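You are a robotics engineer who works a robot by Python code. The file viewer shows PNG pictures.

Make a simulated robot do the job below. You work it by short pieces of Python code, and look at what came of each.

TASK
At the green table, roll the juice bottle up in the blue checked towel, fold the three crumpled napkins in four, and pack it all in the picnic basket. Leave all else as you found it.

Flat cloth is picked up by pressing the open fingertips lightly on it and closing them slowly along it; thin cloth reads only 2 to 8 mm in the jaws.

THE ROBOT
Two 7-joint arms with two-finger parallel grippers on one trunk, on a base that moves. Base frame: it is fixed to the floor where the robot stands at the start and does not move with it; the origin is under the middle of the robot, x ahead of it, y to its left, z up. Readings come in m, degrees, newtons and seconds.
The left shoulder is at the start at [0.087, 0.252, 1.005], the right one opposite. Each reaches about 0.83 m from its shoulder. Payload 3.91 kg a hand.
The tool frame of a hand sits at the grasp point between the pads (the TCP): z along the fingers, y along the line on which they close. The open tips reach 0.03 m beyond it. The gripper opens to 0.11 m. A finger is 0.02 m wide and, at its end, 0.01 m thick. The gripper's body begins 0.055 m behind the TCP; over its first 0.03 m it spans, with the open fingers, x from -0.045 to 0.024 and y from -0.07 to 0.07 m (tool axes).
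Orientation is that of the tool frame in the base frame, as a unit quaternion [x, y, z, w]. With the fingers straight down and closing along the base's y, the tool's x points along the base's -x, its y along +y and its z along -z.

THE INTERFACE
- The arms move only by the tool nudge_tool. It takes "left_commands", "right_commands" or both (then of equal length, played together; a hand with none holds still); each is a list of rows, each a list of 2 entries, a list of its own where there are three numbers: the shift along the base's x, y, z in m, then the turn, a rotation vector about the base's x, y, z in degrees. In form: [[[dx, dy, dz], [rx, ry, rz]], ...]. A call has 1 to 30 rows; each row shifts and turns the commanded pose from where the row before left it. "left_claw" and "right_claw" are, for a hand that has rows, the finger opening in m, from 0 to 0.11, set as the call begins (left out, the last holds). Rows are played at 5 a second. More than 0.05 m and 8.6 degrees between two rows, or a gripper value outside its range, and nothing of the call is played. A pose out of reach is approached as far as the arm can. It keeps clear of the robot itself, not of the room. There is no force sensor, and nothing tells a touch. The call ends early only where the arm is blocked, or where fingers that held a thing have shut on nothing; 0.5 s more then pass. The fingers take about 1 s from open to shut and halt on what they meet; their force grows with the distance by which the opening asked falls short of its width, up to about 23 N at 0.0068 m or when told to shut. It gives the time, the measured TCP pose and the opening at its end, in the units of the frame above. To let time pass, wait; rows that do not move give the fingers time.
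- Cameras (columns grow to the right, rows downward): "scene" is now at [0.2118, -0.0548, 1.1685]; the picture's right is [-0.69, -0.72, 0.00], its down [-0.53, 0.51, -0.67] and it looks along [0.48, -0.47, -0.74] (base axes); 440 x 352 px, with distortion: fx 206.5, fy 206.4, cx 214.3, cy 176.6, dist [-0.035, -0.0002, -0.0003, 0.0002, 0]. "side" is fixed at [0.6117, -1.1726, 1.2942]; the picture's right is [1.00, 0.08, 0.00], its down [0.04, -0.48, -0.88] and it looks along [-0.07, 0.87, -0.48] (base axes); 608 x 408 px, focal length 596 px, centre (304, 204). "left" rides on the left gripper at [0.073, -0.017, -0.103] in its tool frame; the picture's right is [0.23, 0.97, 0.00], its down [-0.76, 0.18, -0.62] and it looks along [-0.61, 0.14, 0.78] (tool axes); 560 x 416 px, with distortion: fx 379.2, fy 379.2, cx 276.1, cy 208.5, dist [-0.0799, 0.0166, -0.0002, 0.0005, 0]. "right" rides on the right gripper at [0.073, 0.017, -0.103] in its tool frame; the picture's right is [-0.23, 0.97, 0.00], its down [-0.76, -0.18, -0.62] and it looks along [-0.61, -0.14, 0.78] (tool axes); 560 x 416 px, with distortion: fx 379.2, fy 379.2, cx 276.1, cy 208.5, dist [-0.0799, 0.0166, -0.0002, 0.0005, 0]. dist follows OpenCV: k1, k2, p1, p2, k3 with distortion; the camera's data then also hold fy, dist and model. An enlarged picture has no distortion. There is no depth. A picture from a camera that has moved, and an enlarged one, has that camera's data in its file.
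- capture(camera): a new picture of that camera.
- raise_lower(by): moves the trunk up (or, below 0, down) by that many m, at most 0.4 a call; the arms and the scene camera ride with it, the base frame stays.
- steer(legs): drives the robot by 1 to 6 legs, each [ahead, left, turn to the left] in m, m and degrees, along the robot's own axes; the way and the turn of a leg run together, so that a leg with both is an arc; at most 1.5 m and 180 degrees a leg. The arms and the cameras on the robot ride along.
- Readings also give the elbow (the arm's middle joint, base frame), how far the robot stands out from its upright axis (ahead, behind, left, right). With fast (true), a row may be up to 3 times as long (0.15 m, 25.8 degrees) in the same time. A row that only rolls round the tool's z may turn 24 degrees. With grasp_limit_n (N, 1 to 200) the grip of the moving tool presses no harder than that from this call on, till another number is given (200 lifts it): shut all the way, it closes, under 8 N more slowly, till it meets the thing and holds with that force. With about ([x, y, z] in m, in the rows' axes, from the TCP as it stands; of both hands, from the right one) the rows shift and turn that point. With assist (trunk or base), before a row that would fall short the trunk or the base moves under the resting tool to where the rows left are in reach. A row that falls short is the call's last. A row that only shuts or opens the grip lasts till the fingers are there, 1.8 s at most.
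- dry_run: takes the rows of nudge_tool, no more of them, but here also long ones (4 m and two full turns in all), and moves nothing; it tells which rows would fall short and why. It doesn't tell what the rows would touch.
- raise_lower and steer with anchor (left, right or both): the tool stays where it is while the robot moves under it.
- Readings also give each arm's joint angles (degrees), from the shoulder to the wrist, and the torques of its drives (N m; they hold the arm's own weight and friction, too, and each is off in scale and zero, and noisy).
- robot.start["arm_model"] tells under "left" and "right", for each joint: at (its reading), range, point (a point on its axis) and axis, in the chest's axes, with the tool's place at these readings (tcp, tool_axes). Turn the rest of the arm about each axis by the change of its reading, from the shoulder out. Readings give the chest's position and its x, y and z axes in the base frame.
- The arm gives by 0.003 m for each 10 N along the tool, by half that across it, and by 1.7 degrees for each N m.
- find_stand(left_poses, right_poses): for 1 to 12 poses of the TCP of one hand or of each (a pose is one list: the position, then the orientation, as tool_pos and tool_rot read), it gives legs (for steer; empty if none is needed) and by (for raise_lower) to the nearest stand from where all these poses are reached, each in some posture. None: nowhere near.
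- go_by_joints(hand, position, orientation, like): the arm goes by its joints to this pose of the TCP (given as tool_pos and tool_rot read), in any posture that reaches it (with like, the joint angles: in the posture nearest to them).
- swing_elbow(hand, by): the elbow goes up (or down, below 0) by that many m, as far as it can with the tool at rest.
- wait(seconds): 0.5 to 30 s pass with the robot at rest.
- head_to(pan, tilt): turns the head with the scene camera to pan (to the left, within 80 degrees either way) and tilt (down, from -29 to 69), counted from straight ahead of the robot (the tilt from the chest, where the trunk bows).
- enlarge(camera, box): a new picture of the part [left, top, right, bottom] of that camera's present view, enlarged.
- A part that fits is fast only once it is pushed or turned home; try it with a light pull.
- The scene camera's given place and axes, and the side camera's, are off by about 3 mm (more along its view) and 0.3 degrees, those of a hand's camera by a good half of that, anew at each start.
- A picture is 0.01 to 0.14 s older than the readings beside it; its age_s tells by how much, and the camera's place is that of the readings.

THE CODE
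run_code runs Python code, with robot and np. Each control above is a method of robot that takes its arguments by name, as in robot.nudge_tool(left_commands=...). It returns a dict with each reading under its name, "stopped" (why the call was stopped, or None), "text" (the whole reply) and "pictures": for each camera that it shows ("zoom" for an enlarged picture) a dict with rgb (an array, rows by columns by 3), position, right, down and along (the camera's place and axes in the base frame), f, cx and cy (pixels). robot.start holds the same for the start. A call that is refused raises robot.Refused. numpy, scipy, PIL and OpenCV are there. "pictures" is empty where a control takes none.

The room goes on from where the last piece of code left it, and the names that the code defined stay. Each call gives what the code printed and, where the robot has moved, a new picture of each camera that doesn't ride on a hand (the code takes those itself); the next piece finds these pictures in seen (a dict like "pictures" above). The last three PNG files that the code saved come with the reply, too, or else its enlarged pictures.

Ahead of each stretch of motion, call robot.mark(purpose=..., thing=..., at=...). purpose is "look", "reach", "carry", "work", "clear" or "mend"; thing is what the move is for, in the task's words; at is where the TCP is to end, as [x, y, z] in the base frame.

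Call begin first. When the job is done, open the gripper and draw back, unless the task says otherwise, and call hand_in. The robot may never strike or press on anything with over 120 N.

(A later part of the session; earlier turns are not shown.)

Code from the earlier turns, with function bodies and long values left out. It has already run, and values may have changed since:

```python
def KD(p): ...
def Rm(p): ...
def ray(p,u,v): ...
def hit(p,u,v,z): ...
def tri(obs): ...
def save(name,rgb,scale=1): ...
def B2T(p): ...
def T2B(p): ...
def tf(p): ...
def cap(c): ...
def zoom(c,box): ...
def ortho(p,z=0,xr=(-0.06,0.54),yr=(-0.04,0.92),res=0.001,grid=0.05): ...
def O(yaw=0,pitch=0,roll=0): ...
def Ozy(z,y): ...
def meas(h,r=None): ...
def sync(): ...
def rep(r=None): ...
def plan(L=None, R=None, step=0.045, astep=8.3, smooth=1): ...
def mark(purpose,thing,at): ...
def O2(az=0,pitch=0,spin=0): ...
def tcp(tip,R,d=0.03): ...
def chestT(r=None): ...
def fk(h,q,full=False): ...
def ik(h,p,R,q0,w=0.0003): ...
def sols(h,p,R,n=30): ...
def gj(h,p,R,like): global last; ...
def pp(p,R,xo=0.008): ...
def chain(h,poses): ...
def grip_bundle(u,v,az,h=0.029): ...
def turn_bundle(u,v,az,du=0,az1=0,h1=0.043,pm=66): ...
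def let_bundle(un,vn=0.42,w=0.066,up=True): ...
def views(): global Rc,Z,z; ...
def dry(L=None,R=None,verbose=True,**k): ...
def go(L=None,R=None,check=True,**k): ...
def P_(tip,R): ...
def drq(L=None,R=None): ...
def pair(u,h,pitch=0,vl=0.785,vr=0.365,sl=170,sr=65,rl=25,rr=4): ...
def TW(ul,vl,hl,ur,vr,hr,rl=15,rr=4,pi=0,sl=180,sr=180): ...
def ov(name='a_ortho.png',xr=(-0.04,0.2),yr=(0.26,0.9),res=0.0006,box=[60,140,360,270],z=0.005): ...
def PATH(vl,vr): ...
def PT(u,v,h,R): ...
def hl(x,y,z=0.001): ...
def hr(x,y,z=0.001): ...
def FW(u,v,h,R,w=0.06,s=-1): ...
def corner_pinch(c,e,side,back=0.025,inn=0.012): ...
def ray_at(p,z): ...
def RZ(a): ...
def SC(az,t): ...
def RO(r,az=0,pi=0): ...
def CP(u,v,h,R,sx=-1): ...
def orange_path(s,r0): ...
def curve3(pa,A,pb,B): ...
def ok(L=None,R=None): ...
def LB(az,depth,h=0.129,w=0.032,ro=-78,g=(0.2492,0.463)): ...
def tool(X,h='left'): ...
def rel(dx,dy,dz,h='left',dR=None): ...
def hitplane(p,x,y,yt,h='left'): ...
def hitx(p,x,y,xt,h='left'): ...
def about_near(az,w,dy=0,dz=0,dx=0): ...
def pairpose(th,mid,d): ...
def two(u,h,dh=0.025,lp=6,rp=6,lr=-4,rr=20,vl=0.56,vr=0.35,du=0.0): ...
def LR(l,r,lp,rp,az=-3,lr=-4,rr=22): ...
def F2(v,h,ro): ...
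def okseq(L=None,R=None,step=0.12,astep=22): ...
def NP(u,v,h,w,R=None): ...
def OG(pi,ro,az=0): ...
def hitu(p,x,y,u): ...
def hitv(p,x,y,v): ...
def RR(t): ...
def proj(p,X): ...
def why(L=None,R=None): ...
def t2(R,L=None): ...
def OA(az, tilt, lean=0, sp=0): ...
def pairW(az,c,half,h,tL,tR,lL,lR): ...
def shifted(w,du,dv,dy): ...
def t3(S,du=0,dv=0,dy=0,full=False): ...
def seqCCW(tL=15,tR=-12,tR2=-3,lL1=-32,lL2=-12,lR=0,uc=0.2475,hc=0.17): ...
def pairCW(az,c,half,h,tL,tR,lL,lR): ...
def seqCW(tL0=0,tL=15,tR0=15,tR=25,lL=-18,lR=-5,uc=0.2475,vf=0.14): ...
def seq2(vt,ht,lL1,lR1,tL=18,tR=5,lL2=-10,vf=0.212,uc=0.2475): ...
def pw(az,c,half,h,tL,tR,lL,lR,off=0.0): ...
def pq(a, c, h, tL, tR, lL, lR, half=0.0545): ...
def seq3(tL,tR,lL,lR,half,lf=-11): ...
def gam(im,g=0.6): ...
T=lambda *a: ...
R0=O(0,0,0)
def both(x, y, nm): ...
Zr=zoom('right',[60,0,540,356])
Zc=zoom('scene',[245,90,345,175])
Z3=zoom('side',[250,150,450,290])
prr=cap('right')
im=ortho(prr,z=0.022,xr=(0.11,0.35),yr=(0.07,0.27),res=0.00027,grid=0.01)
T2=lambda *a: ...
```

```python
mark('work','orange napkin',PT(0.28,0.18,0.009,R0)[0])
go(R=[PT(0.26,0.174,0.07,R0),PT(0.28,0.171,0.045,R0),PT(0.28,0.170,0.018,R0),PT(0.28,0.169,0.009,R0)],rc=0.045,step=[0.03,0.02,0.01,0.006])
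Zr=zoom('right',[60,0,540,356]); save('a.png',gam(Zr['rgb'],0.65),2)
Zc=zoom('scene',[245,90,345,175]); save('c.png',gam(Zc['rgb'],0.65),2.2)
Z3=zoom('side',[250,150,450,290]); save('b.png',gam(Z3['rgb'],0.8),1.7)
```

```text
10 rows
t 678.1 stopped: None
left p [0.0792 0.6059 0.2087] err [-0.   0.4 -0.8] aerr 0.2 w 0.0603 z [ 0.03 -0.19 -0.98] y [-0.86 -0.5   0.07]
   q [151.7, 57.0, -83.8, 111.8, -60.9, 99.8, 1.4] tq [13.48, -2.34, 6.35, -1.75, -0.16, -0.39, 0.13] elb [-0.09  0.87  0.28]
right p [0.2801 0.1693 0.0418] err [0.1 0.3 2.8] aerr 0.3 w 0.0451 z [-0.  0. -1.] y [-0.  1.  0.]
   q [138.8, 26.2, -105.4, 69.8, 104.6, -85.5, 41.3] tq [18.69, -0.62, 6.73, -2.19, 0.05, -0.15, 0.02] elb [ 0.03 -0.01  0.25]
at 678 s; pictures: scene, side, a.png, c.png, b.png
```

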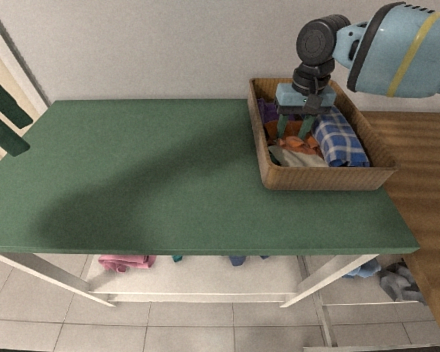

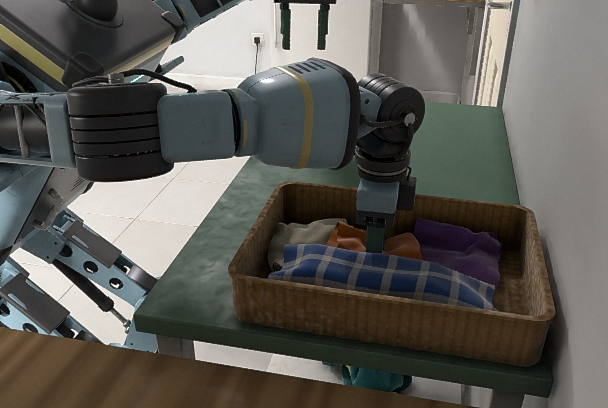

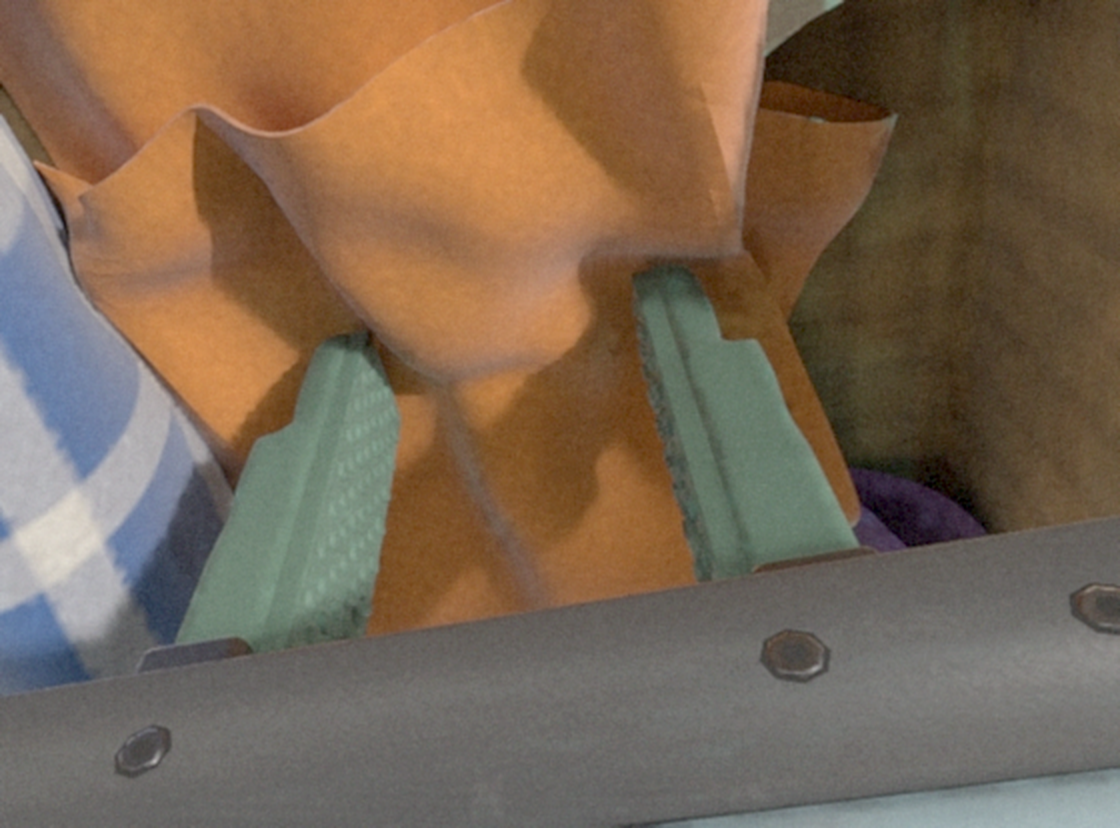

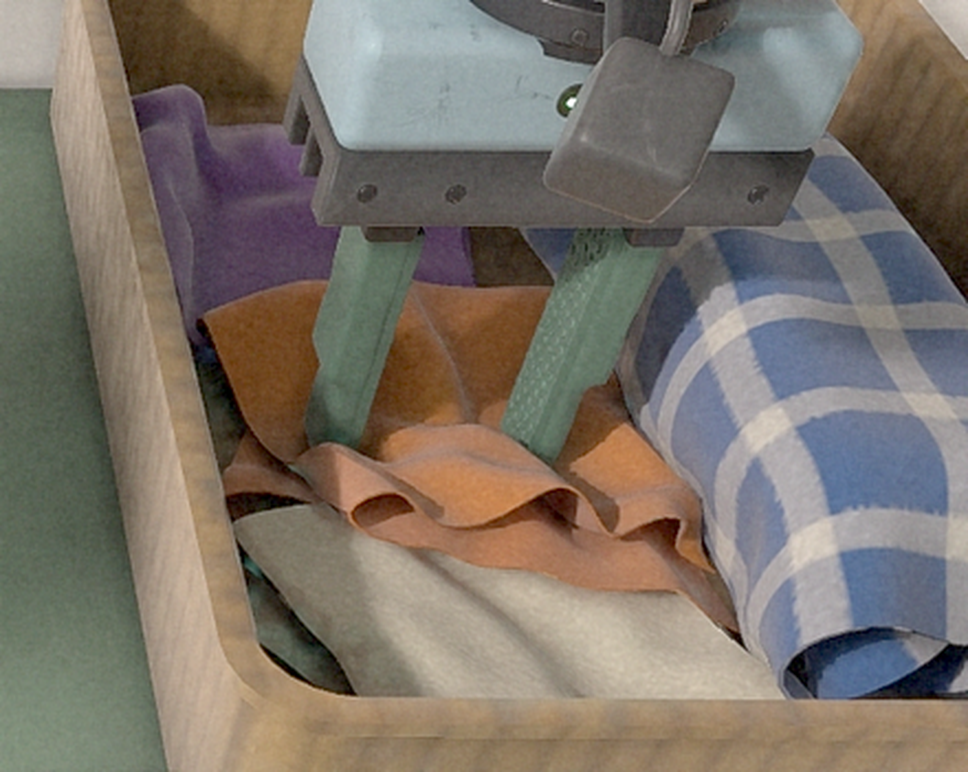

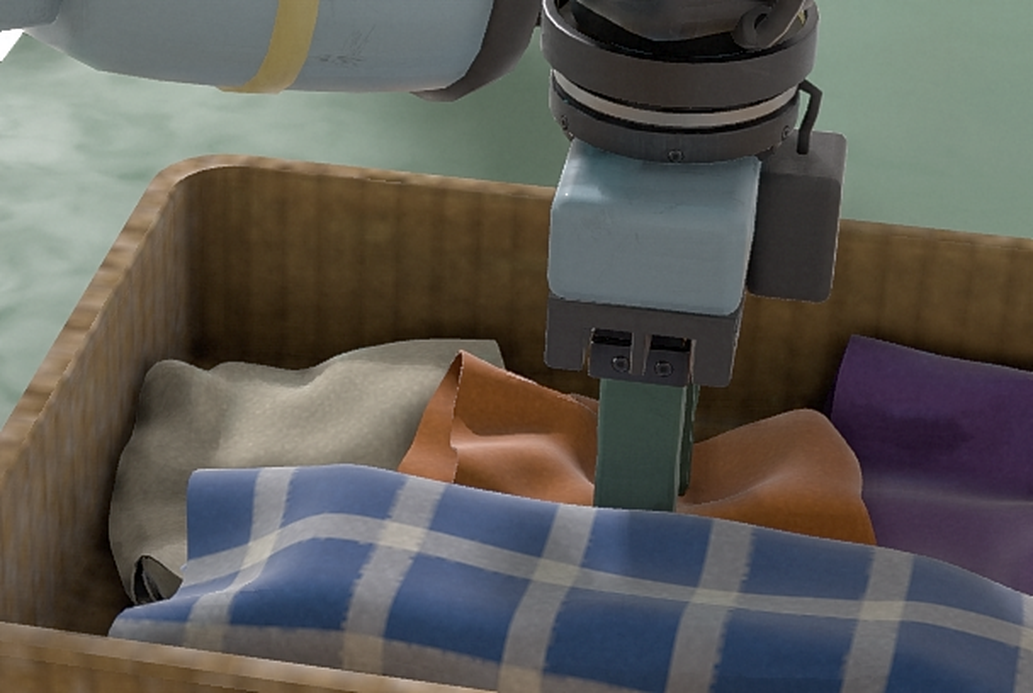

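```python
go(R=[PT(0.28,0.174,0.009,R0)],step=0.005,quiet=True)
go(R=[PT(0.28,0.178,0.009,R0),None],rc=0.061,step=0.02,quiet=True)
Zr0=zoom('right',[60,0,540,356]); save('a.png',gam(Zr0['rgb'],0.65),1.5)
mark('clear','orange napkin',PT(0.275,0.18,0.11,R0)[0])
go(R=[PT(0.28,0.179,0.035,R0),PT(0.275,0.18,0.11,R0)],step=[0.013,0.03])
prr=cap('right'); save('b.png',gam(prr['rgb'],0.65),1.8)
Z3=zoom('side',[250,150,530,330]); save('c.png',gam(Z3['rgb'],0.8),1.7)
```

```text
6 rows
t 681.1 stopped: None
left p [0.0794 0.6059 0.2085] err [ 0.2  0.3 -1. ] aerr 0.3 w 0.0603 z [ 0.03 -0.19 -0.98] y [-0.86 -0.5   0.07]
   q [151.9, 56.9, -83.6, 111.7, -60.7, 100.0, 1.5] tq [13.79, -2.65, 7.43, -1.47, -0.06, -0.36, 0.19] elb [-0.09  0.87  0.28]
right p [0.2741 0.1803 0.1416] err [-0.9  0.3  1.6] aerr 0.4 w 0.0612 z [-0.  0. -1.] y [-0.01  1.    0.  ]
   q [147.5, 23.2, -102.7, 64.9, 109.9, -95.1, 40.2] tq [19.49, -0.79, 7.33, -3.51, -0.02, -0.2, 0.05] elb [0.02 0.   0.29]
at 681 s; pictures: scene, side, a.png, b.png, c.png
```

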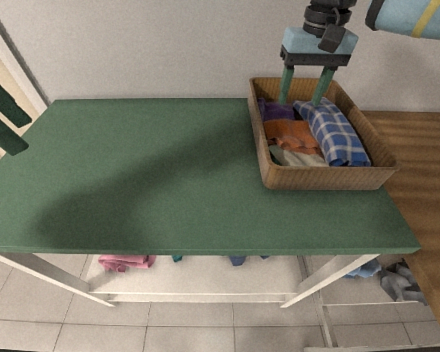

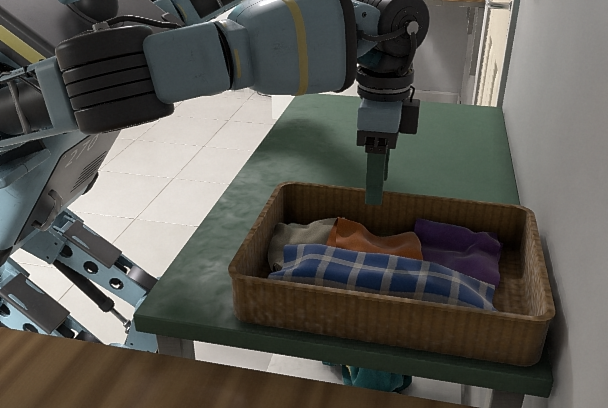

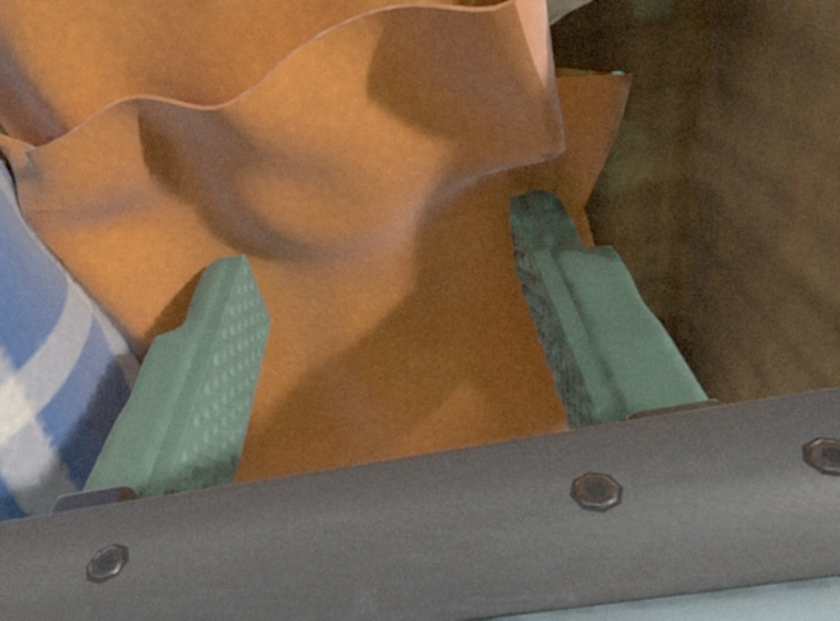

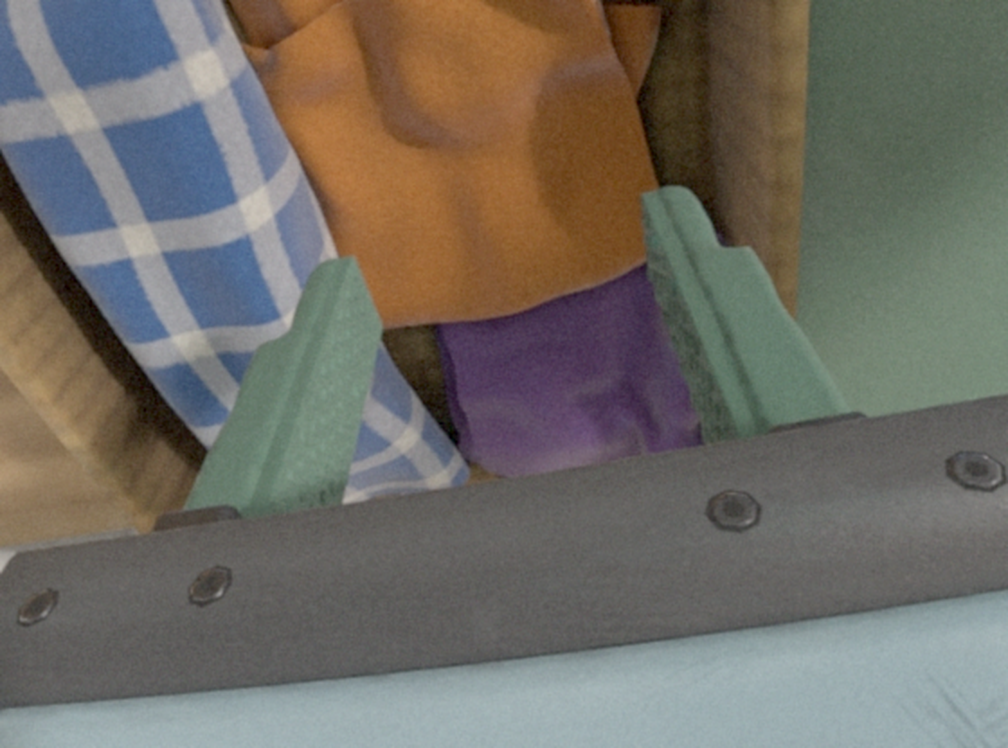

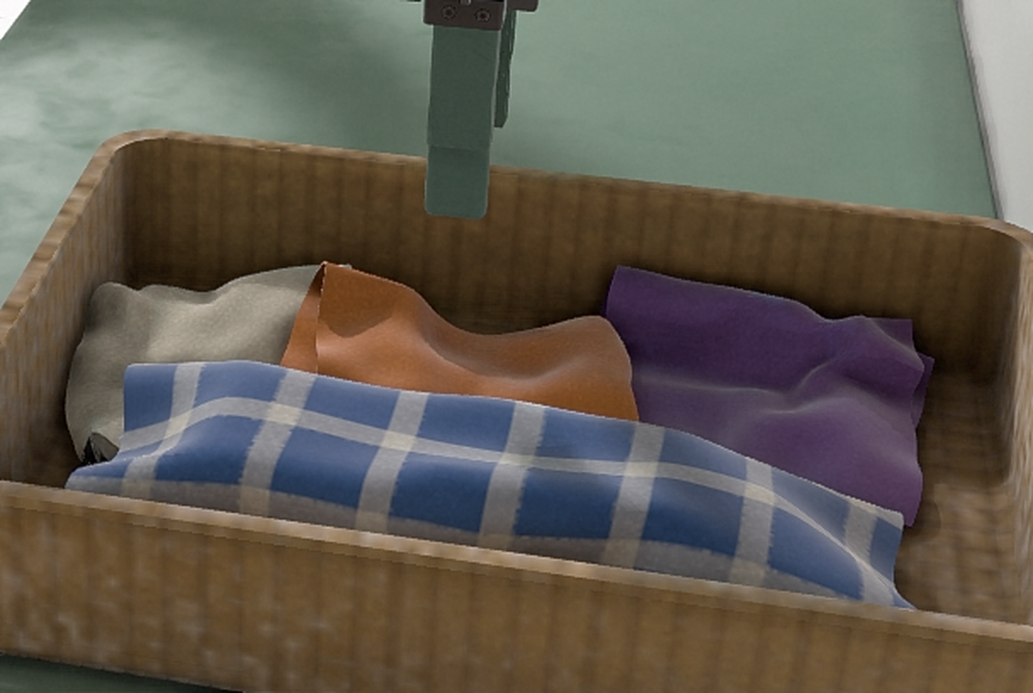

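```python
W=[PT(0.23,0.16,0.16,O(5,3,0)),PT(0.09,0.11,0.21,O(15,6,0))]
mark('clear','picnic basket',W[-1][0])
go(R=W,step=0.04)
Z=zoom('scene',[235,65,410,205]); save('a.png',gam(Z['rgb'],0.75),2.2)
Z3=zoom('side',[220,160,570,380]); save('b.png',gam(Z3['rgb'],0.8),1.8)
st=robot.start['pictures']
save('c.png',np.hstack([st['side']['rgb'],cap('side')['rgb']]),1.2)
```

```text
6 rows
t 682.8 stopped: None
left p [0.0795 0.606  0.2085] err [ 0.3  0.4 -1. ] aerr 0.3 w 0.0603 z [ 0.03 -0.19 -0.98] y [-0.86 -0.5   0.07]
   q [151.9, 56.9, -83.7, 111.7, -60.8, 100.0, 1.5] tq [13.33, -2.45, 7.21, -1.63, -0.17, -0.36, 0.05] elb [-0.09  0.87  0.28]
right p [0.0854 0.1101 0.2411] err [-1.5  0.1  1.3] aerr 0.3 w 0.0612 z [ 0.11 -0.   -0.99] y [-0.26  0.97 -0.03]
   q [161.9, 51.5, -90.1, 109.5, 116.0, -105.5, 46.6] tq [12.03, -4.22, 6.99, -4.43, 0.06, -0.08, 0.08] elb [-0.09 -0.13  0.32]
at 683 s; pictures: scene, side, a.png, b.png, c.png
```

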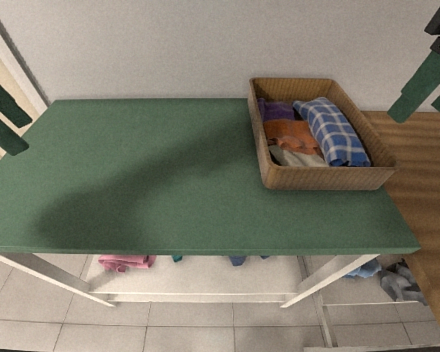

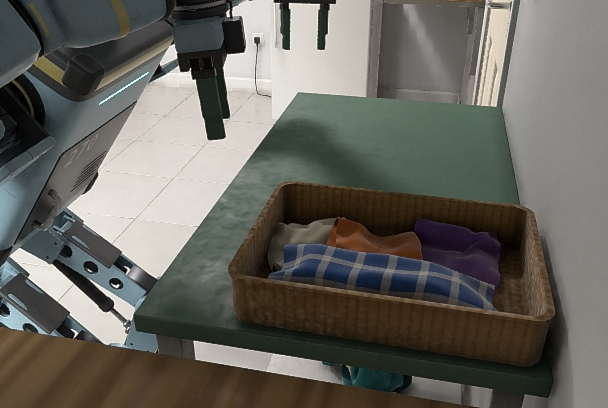

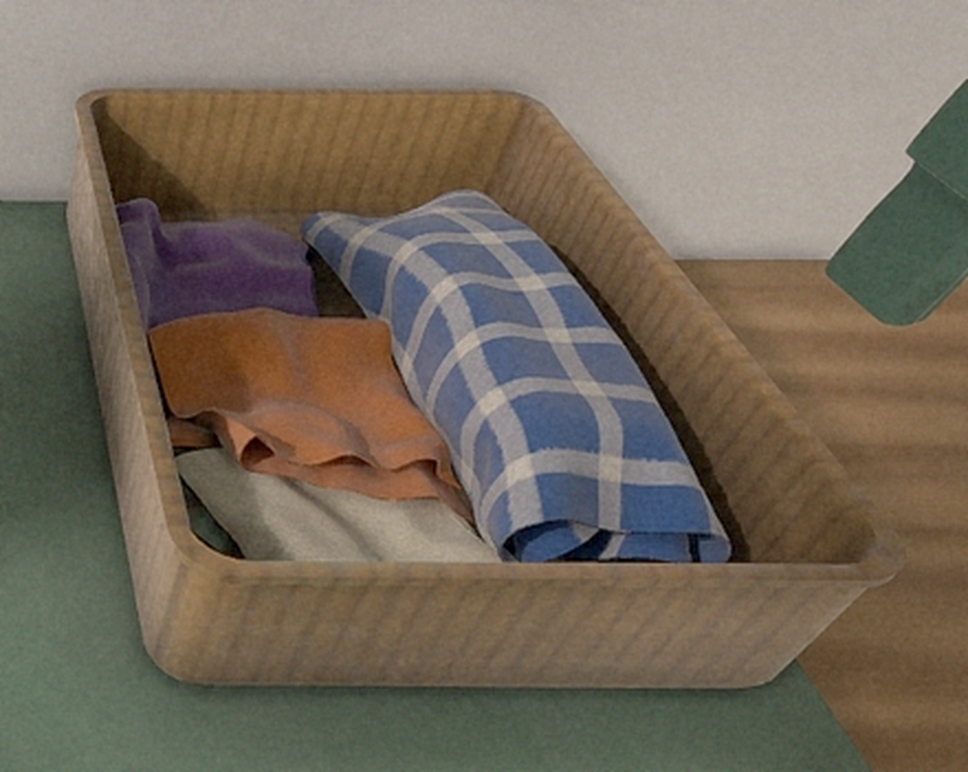

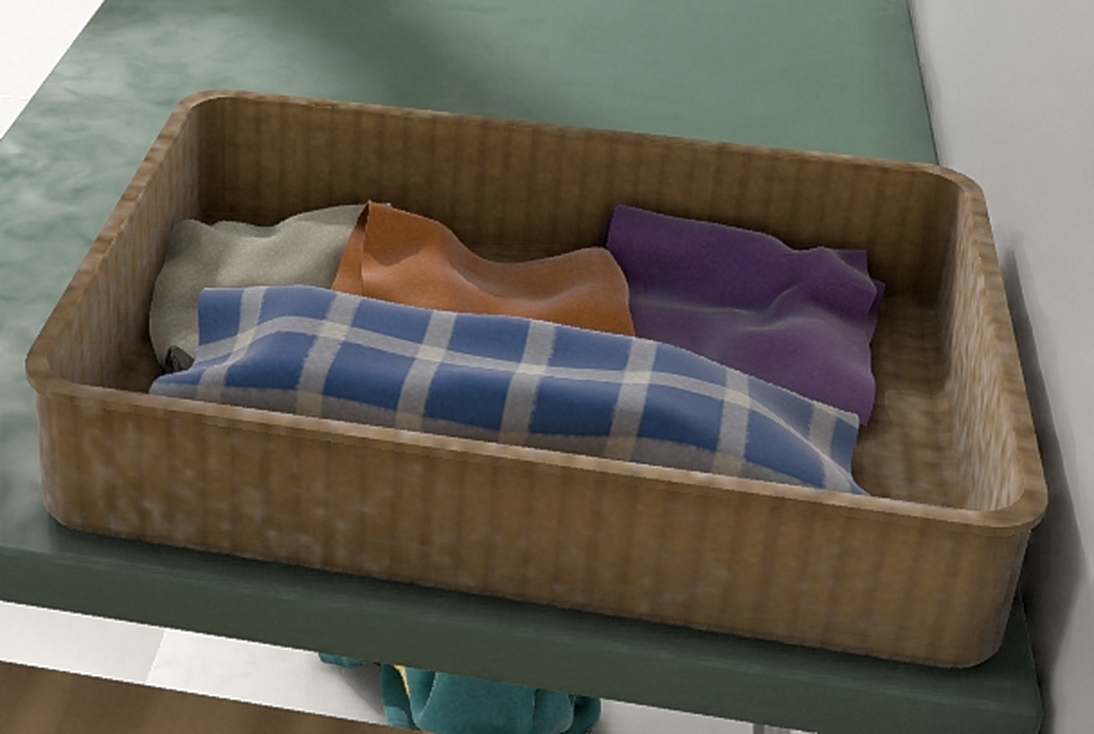

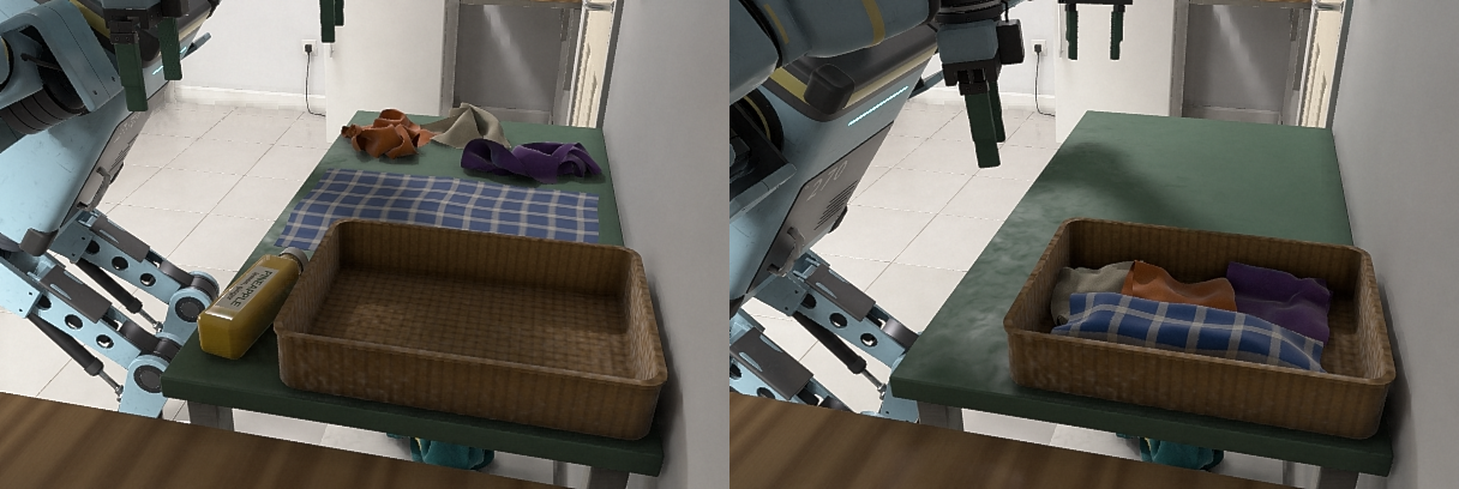

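Request:
hand_in()

```text
Handed in.
```

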